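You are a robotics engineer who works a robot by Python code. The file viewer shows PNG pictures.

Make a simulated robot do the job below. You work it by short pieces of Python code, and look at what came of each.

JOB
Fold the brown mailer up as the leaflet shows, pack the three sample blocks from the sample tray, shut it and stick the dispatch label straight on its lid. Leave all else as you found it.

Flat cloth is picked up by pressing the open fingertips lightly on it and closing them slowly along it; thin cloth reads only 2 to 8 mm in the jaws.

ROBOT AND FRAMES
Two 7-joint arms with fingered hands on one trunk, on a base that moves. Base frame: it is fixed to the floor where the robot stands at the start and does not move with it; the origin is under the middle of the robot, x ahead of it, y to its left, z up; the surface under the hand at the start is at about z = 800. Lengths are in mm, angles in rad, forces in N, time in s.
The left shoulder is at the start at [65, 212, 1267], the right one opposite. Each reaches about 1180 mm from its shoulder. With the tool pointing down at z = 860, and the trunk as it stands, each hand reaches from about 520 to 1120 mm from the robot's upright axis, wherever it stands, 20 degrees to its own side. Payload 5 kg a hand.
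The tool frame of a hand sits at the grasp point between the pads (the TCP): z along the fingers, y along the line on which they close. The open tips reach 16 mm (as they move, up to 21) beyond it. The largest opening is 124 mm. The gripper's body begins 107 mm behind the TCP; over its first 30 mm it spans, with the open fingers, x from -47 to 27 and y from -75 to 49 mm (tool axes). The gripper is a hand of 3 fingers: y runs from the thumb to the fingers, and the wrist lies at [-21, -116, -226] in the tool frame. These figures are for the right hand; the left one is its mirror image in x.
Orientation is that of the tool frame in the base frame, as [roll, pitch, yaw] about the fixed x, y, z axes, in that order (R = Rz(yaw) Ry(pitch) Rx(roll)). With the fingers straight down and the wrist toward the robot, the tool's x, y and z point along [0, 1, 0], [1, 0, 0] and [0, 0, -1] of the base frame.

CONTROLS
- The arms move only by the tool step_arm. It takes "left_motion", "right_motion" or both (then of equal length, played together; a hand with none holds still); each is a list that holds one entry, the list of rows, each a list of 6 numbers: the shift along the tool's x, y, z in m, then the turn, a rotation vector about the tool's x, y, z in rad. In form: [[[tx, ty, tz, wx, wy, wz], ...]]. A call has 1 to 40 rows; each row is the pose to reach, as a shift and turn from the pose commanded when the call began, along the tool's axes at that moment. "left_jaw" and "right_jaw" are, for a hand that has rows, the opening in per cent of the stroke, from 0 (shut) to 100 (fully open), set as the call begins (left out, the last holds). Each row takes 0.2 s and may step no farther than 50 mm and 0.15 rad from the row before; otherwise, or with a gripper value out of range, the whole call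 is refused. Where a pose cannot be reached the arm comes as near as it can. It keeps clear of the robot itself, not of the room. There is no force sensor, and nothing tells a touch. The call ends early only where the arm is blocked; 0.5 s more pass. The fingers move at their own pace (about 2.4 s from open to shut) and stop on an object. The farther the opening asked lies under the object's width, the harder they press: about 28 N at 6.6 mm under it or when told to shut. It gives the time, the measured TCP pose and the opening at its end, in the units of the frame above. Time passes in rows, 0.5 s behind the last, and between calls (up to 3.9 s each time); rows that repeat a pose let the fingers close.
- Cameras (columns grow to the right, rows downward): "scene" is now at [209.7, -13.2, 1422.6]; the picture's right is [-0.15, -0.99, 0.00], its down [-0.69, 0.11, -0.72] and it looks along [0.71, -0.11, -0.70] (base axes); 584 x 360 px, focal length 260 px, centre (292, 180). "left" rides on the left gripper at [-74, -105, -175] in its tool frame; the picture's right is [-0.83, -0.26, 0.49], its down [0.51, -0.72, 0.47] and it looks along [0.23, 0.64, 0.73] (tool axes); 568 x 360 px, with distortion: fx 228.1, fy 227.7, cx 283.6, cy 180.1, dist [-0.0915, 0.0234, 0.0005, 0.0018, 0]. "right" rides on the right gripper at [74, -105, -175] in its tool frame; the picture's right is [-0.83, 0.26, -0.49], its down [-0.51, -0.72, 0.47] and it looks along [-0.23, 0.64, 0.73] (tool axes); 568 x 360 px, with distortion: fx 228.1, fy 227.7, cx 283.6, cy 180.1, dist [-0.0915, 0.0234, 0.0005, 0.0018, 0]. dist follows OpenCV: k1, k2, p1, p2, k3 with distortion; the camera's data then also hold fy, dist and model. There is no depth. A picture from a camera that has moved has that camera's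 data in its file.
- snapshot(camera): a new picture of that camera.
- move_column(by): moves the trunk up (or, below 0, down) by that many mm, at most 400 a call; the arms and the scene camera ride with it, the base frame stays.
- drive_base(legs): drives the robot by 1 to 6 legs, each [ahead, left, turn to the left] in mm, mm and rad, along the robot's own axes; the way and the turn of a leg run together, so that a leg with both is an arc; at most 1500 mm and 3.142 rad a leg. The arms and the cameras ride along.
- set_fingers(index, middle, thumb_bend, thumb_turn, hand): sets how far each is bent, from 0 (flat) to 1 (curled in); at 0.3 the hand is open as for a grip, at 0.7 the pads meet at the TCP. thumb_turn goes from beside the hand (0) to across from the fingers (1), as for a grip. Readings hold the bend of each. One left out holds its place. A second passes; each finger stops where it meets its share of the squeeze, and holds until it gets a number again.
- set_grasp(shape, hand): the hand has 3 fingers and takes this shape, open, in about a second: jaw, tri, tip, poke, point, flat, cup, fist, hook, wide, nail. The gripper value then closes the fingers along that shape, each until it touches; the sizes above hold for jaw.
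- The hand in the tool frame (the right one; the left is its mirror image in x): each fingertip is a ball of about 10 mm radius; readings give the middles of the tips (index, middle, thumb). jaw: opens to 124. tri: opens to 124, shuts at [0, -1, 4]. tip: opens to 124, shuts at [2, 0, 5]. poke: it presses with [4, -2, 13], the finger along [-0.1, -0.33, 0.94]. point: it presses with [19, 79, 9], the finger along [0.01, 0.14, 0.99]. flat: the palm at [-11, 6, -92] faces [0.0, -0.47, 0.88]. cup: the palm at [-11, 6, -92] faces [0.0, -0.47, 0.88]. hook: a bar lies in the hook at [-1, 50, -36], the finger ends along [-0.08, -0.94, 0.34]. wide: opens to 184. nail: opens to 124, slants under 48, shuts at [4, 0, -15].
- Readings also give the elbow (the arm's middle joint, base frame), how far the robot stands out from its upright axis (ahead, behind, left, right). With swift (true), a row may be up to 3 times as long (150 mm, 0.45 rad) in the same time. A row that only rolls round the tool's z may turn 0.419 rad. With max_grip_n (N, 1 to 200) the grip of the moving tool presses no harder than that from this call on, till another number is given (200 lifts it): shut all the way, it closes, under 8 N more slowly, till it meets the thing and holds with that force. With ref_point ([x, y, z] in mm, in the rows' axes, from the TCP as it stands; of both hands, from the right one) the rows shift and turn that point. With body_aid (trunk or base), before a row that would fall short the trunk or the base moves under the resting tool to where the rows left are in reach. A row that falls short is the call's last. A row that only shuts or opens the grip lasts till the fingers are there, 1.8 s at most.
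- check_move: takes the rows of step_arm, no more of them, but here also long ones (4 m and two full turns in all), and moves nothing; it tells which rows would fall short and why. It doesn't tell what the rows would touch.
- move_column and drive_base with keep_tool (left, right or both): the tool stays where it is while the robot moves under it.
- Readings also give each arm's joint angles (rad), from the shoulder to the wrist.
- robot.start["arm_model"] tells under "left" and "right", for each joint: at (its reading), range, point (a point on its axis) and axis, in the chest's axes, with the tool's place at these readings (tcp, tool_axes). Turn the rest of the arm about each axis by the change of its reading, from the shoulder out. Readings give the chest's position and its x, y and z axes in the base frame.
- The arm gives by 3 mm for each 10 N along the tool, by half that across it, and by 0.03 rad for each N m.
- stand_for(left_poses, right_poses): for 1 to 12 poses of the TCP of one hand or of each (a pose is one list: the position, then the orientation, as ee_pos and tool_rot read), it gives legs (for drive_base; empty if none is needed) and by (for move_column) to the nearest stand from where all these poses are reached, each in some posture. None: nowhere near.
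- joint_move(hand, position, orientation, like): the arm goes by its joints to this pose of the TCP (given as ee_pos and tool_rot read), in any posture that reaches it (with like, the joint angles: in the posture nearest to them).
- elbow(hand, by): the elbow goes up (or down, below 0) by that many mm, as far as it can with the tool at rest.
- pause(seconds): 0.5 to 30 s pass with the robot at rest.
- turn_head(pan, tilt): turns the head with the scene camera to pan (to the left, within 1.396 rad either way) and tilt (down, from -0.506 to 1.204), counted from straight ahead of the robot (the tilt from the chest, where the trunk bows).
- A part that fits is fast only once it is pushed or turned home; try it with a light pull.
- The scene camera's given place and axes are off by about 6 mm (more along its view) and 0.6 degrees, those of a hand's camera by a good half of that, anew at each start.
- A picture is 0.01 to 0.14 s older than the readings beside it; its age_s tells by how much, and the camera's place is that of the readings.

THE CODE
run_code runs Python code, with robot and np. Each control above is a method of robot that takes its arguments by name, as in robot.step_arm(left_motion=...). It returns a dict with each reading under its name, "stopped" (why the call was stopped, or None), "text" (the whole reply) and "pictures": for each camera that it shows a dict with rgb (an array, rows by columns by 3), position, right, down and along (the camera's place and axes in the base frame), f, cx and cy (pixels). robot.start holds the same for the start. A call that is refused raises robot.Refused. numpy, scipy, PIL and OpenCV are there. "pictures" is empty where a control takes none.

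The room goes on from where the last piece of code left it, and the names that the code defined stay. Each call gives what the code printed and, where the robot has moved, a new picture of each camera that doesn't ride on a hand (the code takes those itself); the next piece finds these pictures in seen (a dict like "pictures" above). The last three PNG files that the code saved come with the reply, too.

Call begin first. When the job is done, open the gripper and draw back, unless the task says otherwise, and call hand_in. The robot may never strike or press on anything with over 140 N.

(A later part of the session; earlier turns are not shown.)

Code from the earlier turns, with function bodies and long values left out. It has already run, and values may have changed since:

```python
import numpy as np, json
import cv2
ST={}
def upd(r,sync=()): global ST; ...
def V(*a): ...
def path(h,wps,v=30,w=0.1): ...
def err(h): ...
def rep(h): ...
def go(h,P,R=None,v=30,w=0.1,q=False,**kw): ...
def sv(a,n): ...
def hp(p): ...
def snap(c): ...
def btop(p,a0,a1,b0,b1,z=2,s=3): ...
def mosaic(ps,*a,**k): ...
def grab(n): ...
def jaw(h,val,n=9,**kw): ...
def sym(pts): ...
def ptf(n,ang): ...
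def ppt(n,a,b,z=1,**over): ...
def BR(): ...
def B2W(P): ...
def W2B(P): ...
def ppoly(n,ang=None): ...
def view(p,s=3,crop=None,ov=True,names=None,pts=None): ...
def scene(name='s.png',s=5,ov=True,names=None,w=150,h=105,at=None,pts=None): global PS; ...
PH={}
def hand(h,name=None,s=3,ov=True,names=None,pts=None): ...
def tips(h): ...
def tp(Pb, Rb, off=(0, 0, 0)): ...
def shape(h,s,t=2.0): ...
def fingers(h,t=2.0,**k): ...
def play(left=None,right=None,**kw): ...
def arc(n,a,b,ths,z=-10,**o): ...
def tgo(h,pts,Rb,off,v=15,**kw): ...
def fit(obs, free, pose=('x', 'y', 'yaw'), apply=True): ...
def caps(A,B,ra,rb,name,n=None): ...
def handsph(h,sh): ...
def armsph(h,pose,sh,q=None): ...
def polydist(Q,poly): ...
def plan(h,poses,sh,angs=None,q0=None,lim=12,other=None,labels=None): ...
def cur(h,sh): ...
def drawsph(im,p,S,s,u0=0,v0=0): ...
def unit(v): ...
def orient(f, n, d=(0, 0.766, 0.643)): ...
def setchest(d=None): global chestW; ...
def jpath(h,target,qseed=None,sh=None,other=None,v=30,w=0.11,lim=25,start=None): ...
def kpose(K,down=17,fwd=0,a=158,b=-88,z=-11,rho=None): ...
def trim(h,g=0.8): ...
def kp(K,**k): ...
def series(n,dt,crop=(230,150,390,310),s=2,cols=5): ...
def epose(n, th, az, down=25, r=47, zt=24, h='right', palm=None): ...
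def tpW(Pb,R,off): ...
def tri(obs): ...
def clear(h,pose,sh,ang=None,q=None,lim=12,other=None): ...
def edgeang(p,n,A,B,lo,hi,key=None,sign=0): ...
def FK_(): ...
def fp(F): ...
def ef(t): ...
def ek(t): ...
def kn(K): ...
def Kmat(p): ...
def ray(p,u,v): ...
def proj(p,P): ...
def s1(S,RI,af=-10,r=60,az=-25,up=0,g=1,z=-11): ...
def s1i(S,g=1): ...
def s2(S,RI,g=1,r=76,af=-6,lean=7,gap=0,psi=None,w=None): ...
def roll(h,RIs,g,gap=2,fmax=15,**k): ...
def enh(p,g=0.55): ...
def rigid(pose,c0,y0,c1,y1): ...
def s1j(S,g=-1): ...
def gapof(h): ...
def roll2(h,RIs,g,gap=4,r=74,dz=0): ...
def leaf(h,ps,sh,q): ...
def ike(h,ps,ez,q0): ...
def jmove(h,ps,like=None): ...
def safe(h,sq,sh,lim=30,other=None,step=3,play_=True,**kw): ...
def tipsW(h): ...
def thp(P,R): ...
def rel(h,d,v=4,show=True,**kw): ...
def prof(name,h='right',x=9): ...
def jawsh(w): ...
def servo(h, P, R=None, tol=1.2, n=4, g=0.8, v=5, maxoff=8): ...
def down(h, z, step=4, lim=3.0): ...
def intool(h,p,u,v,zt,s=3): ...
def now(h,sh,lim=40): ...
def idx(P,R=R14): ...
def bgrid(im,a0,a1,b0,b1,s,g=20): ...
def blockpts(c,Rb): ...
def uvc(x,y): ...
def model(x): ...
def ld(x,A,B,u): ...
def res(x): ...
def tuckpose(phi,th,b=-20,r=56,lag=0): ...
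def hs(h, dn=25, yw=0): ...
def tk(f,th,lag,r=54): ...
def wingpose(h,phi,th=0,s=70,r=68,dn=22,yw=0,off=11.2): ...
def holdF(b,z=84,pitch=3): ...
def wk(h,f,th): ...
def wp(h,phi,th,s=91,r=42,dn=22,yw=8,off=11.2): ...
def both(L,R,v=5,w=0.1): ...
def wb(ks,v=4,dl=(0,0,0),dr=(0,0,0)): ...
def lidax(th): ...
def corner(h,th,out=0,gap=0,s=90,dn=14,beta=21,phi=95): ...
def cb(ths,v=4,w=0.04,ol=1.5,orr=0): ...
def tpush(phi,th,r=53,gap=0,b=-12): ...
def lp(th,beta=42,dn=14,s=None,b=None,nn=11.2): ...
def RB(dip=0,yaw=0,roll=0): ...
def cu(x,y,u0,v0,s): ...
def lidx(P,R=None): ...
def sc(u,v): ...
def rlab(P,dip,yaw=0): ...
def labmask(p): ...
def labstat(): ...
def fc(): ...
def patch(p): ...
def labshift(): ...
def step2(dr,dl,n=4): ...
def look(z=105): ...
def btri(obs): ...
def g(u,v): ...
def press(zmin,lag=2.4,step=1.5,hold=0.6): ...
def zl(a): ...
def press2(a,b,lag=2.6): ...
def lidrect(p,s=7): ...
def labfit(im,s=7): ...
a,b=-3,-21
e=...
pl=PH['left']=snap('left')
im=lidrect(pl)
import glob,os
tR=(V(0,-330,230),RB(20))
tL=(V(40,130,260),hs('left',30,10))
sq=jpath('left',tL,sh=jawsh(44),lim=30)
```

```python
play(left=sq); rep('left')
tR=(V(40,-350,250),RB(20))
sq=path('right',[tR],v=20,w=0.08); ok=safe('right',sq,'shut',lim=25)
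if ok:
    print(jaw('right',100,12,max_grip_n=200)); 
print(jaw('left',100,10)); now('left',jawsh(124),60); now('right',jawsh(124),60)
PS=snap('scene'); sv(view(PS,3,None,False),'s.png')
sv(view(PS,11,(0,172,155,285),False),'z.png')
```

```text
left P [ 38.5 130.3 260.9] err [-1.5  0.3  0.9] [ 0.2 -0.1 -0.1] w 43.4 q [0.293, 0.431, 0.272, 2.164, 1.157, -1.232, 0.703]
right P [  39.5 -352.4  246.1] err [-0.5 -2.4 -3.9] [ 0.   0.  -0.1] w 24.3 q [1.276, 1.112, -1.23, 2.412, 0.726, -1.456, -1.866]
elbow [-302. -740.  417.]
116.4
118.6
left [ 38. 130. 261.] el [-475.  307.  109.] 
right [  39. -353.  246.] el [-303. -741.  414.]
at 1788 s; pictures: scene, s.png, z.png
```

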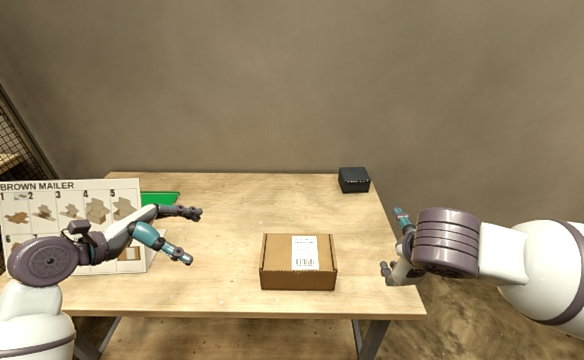

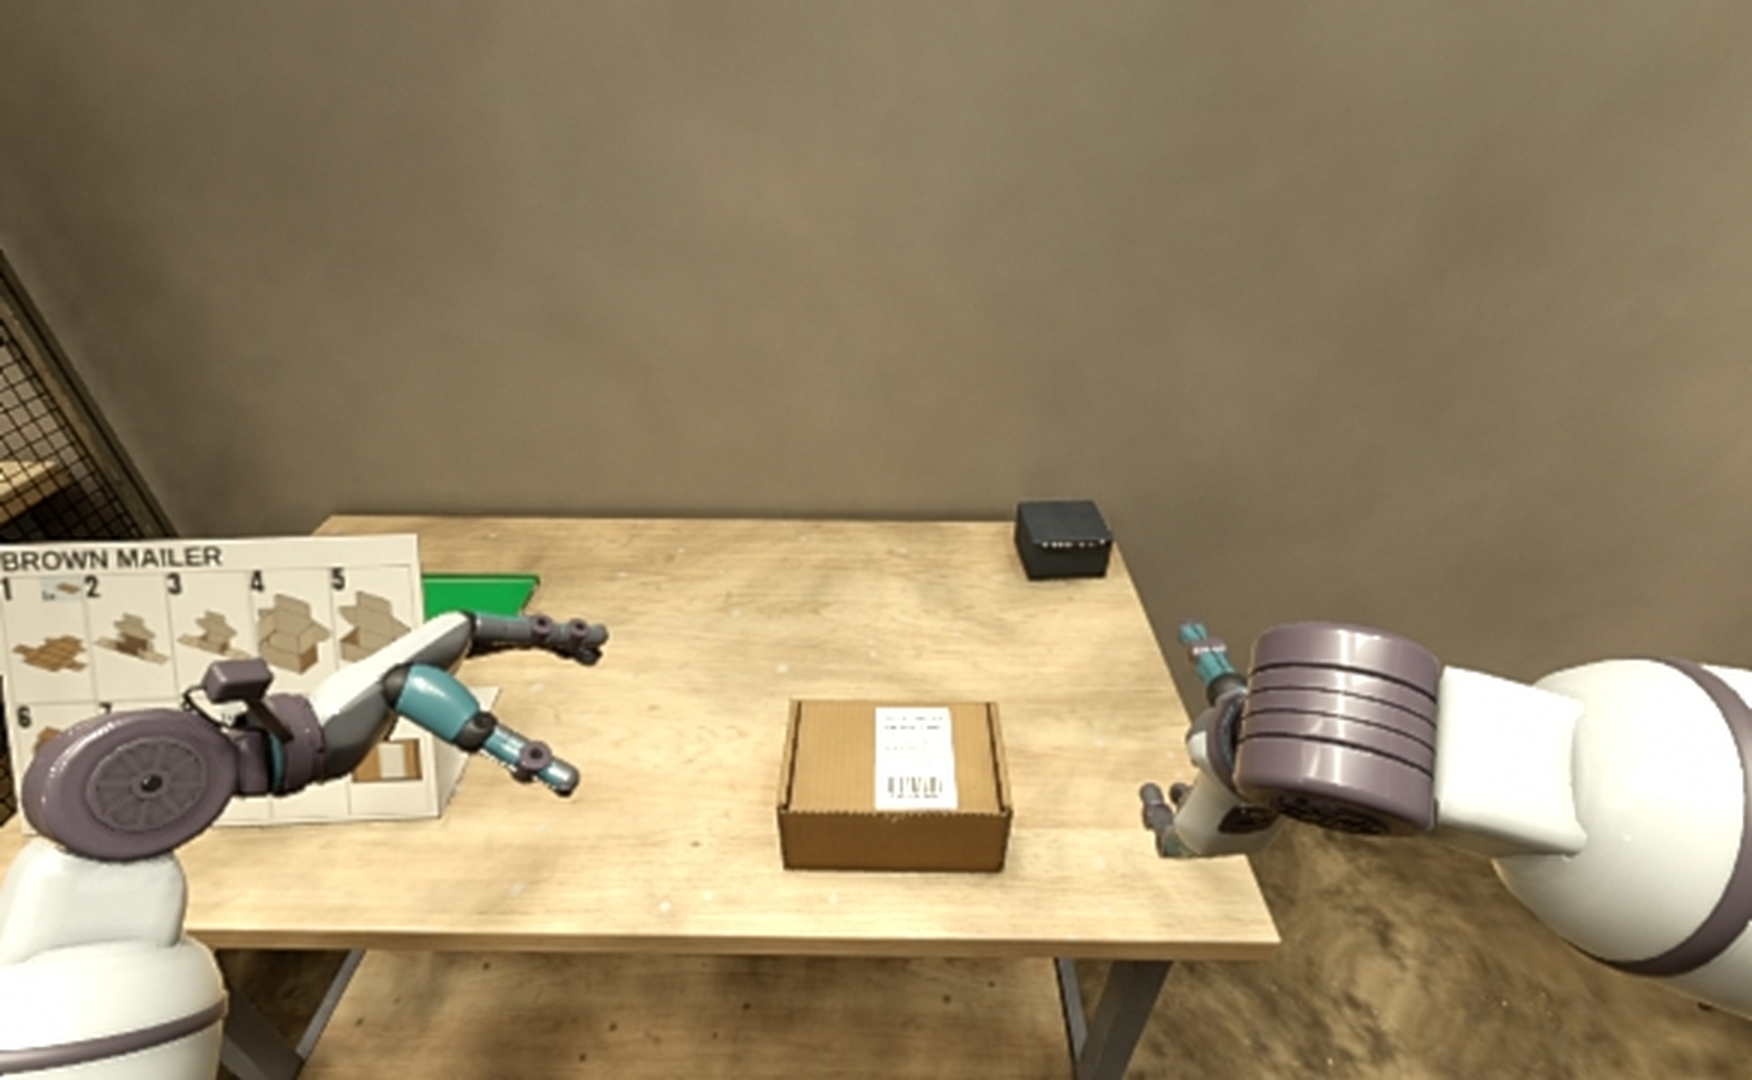

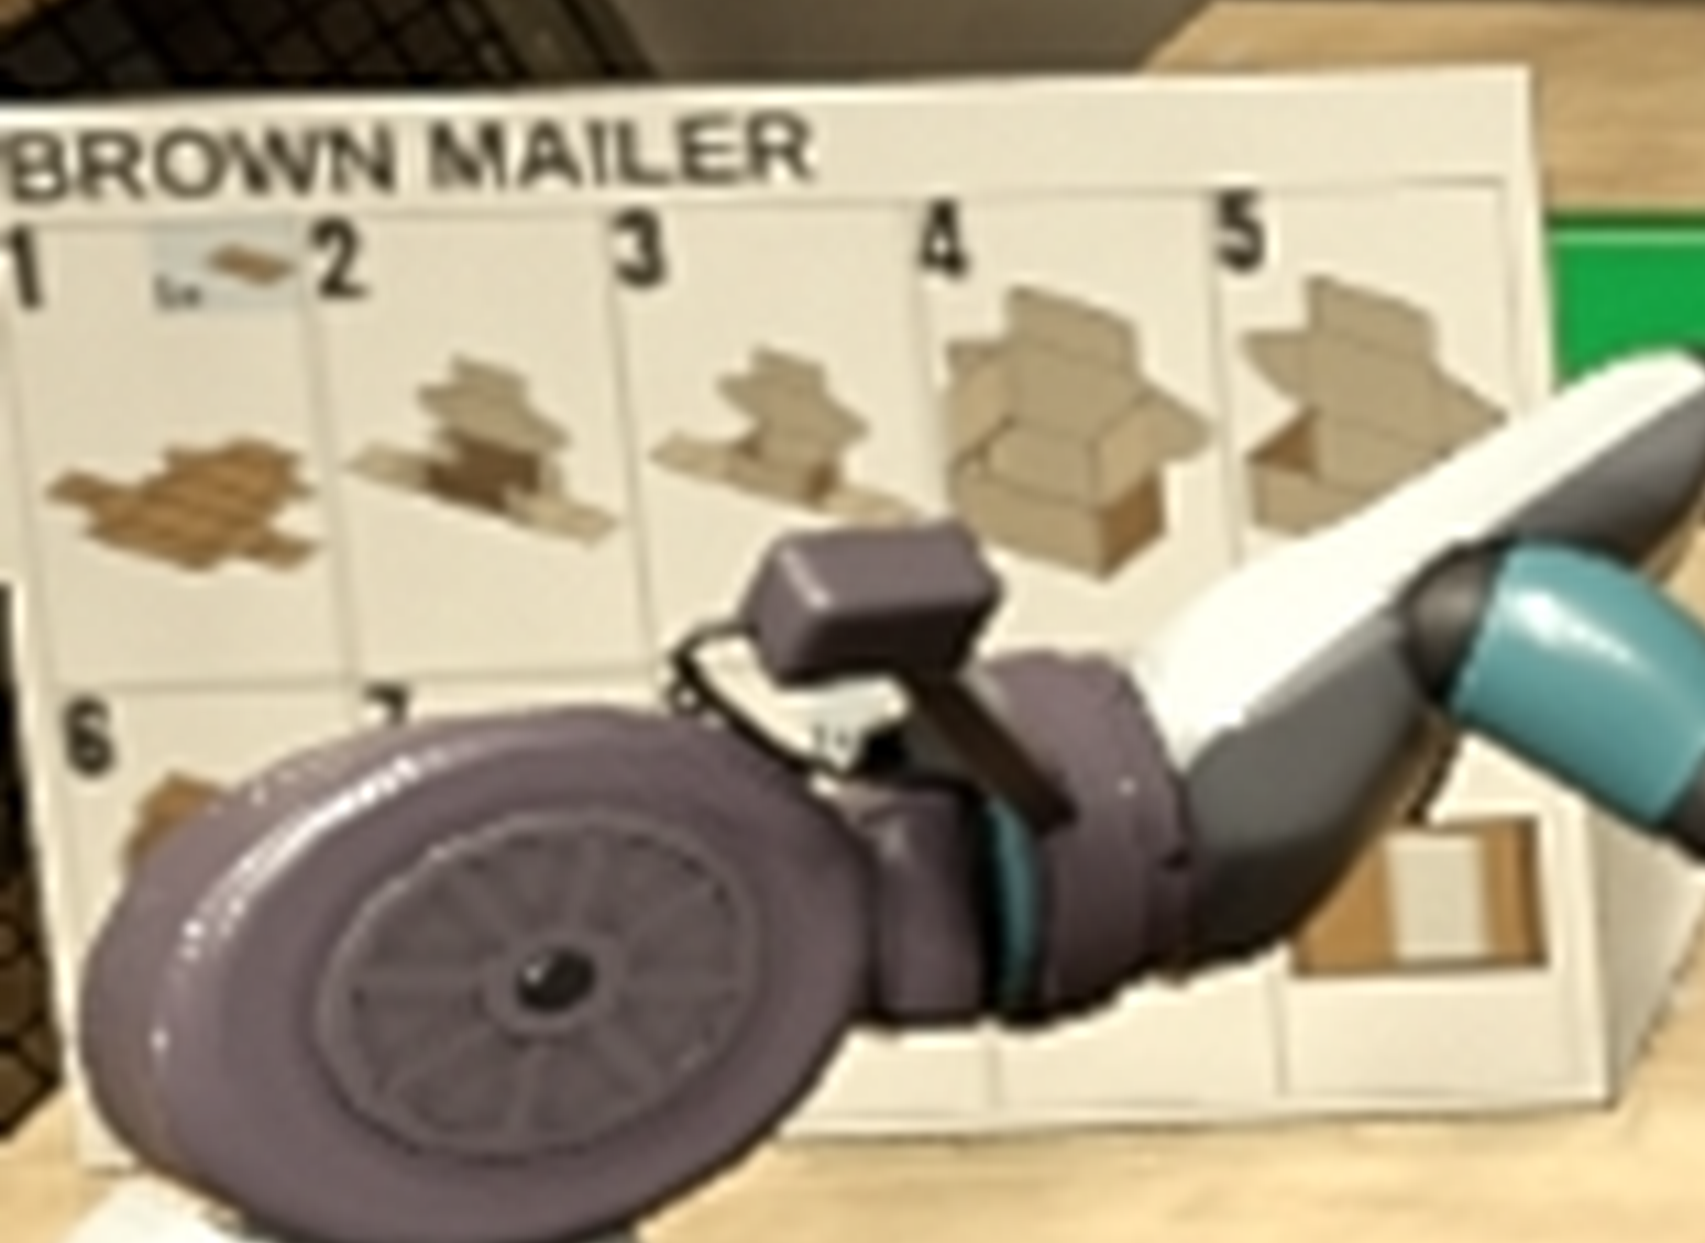

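```python
from PIL import Image
fs=['h1.png','h2.png','h3.png','l0.png','l1.png','l2.png','l3.png','p1.png','r1.png','r2.png','o.png','a.png']
ims=[]
for f in fs:
    im=Image.open(f).convert('RGB'); im.thumbnail((560,360)); c=Image.new('RGB',(570,365)); c.paste(im); a=np.array(c); cv2.putText(a,f,(5,20),0,0.7,(255,0,0),2); ims.append(a)
sv(np.vstack([np.hstack(ims[i:i+3]) for i in range(0,12,3)]),'m.png'); print(os.getcwd())
```

```text
/workdir/runs/start0
at 1788 s; pictures: m.png
```

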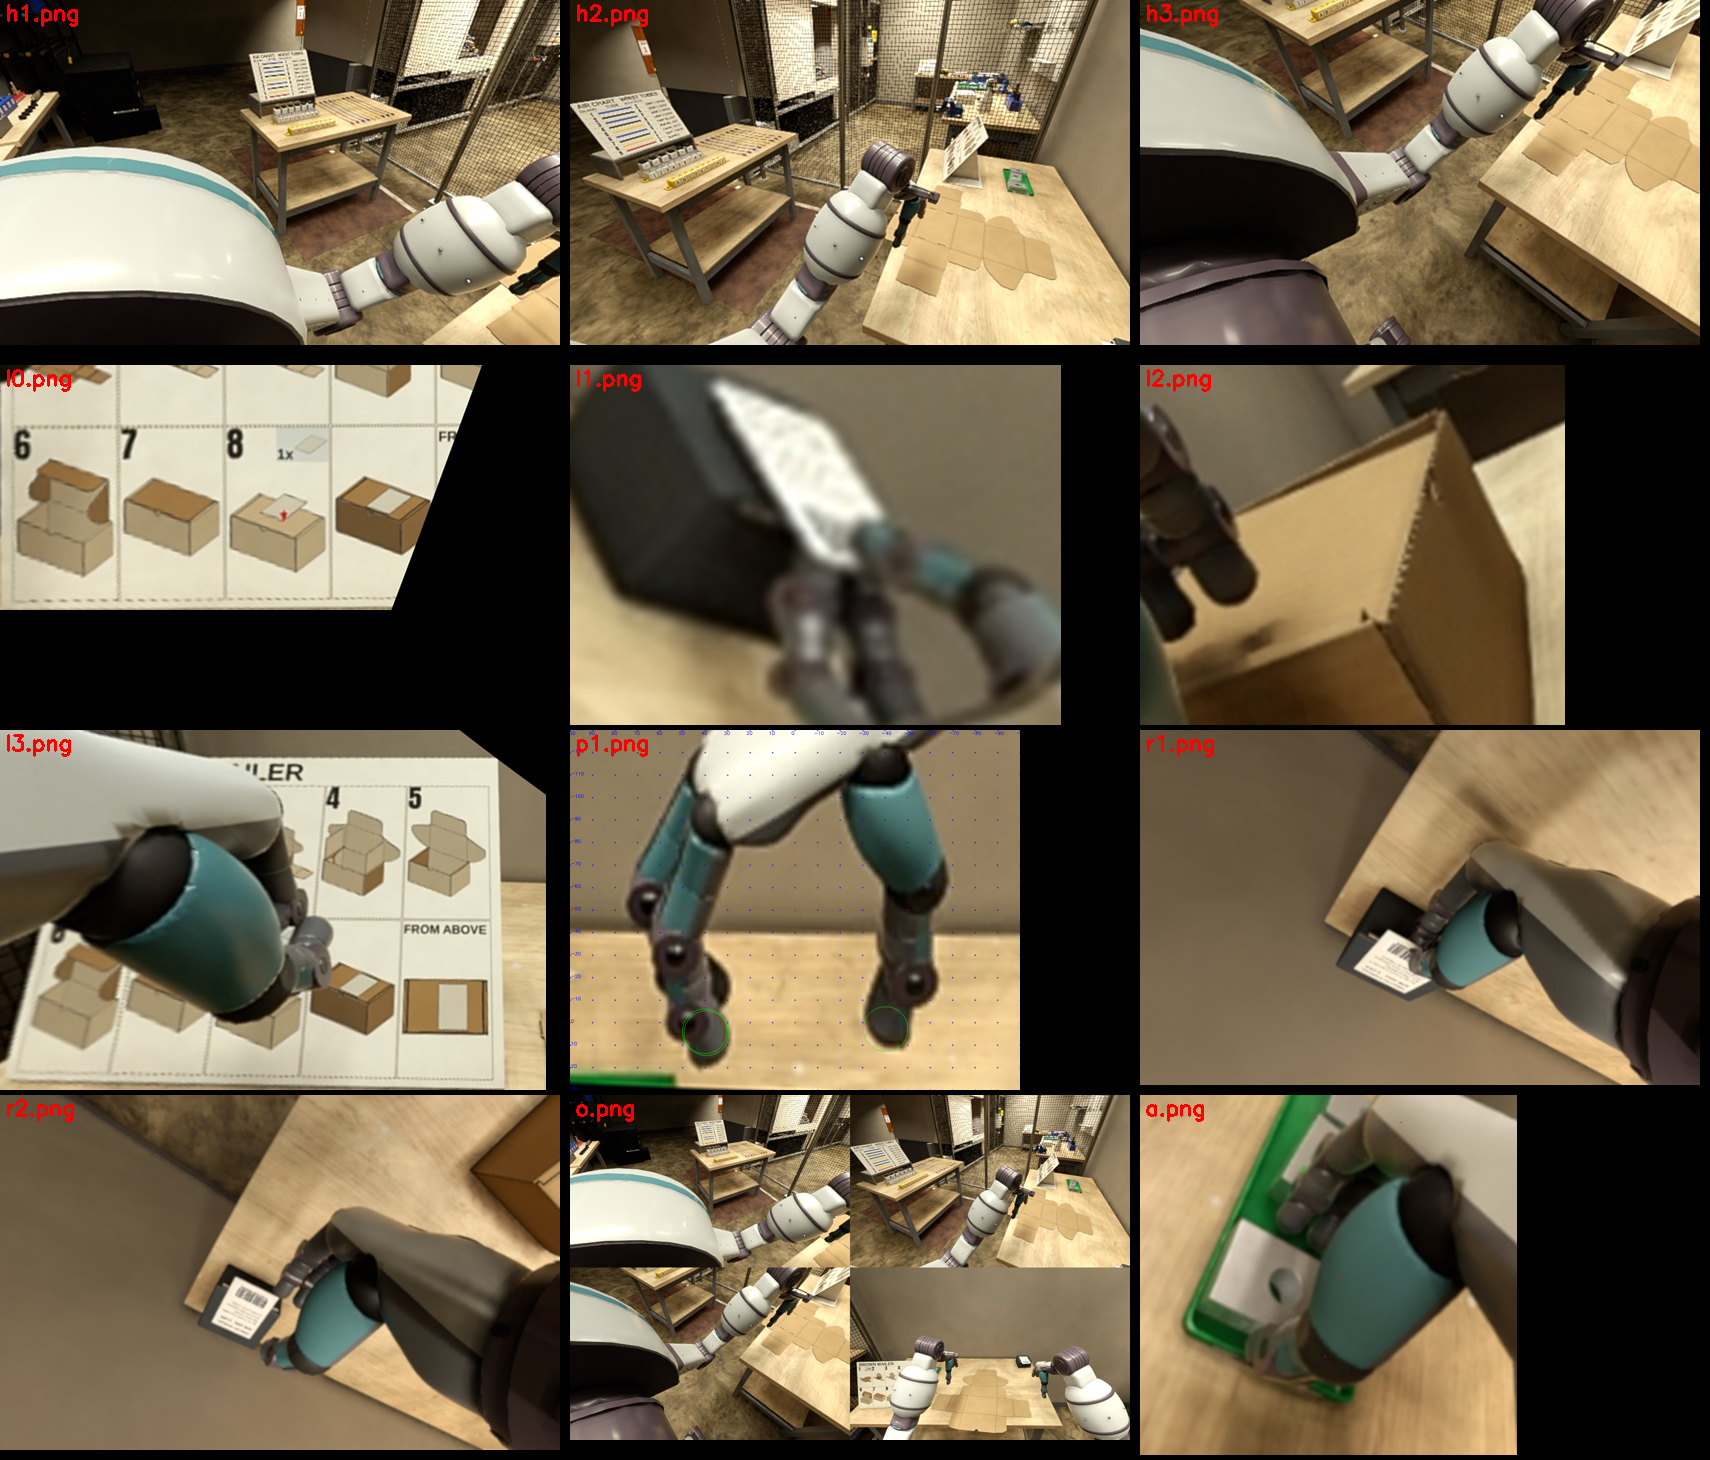

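```python
A=snap('scene'); upd(robot.pause(seconds=20)); B=snap('scene')
sv(np.hstack([view(A,8,(248,222,350,300),False),view(B,8,(248,222,350,300),False)]),'z.png')
hand('left','l.png',3,ov=False); hand('right','r.png',3,ov=False)
print(ST['left_grip_width'],ST['right_grip_width'])
```

```text
118.6 116.4
at 1811 s; pictures: scene, z.png, l.png, r.png
```

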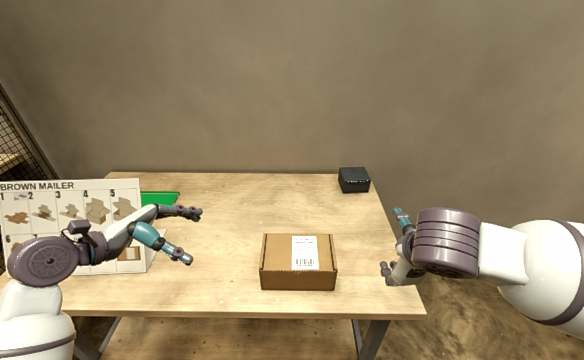

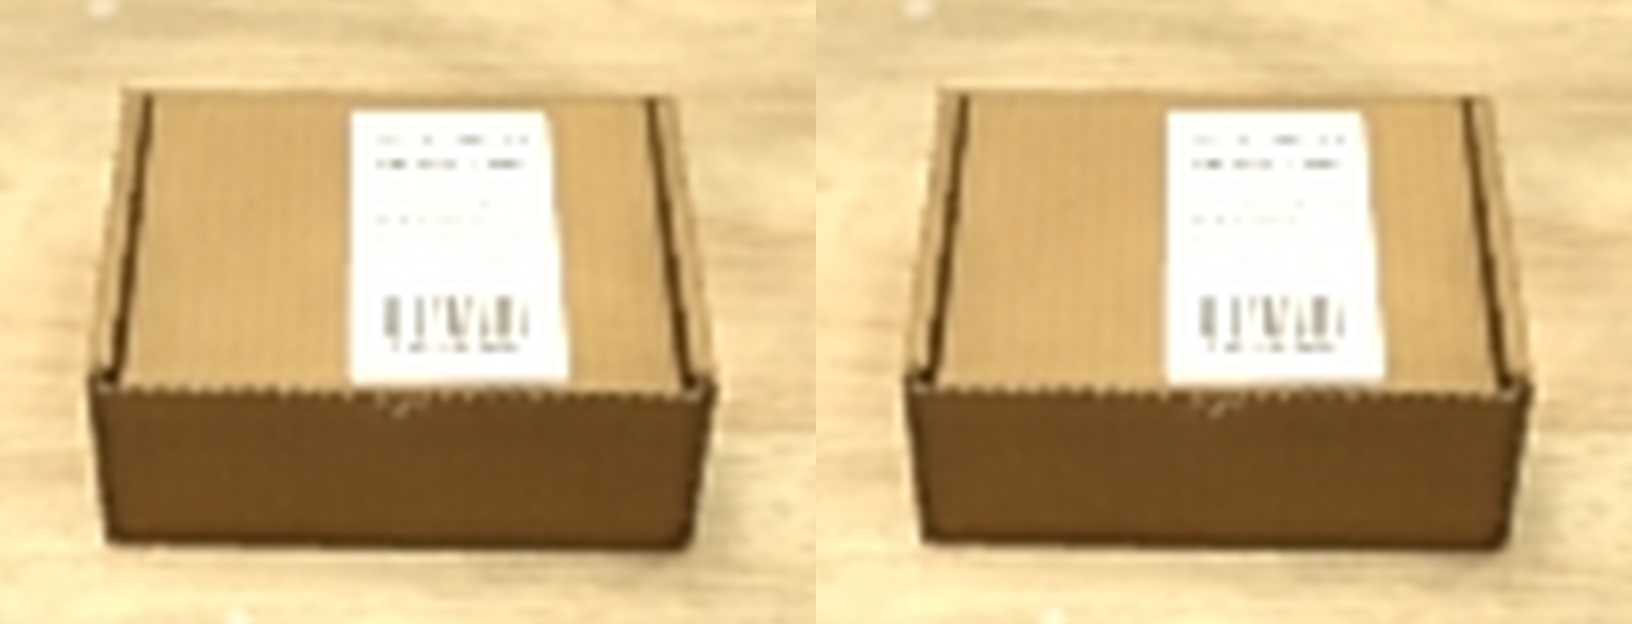

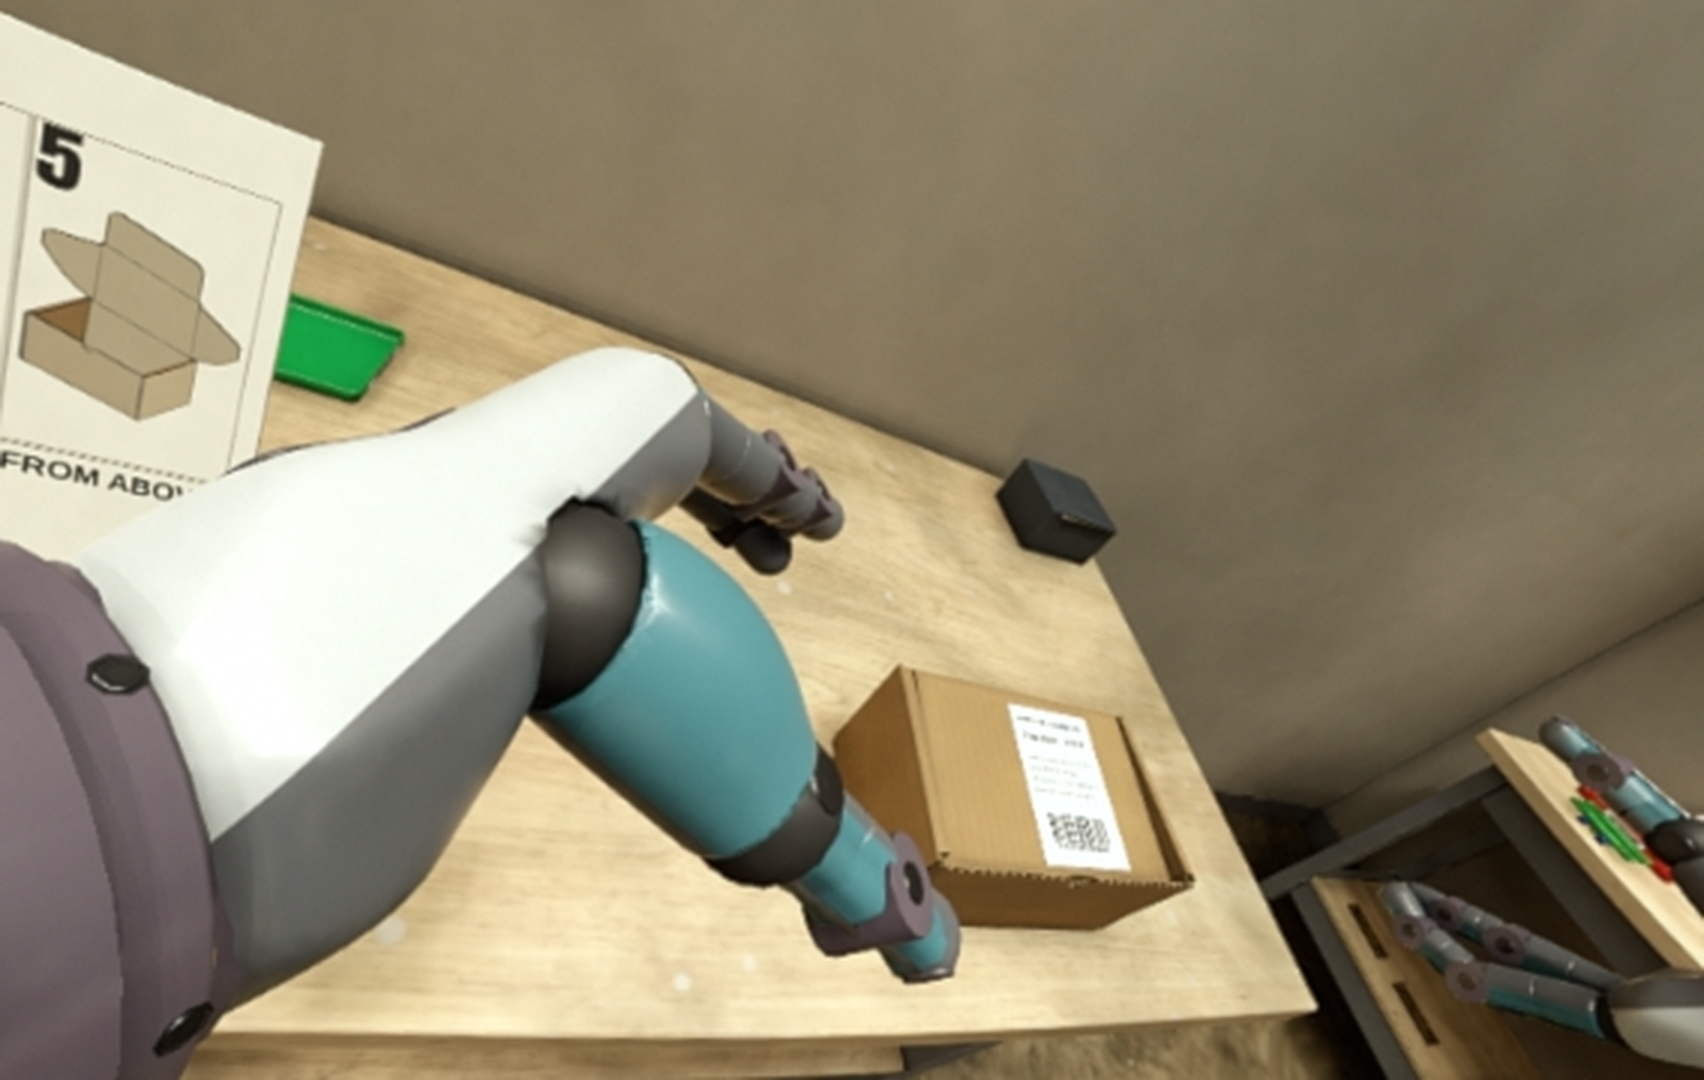

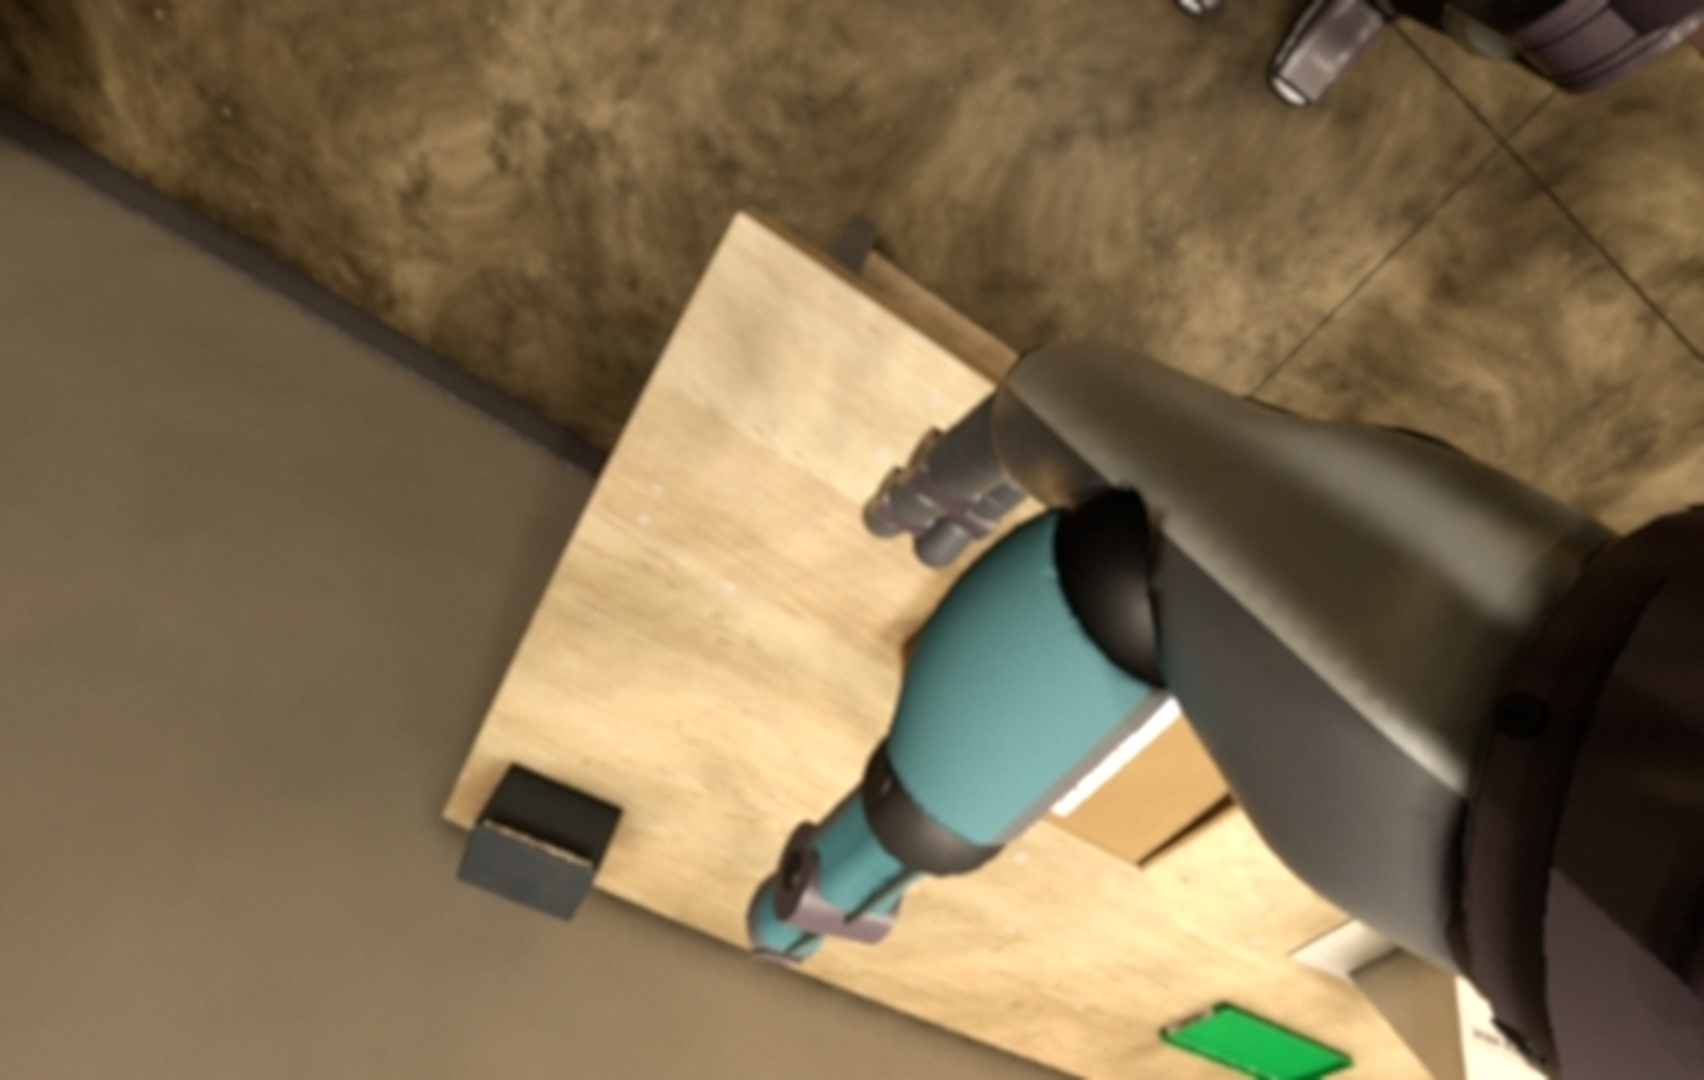

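Request:
hand_in()

```text
Handed in.
```

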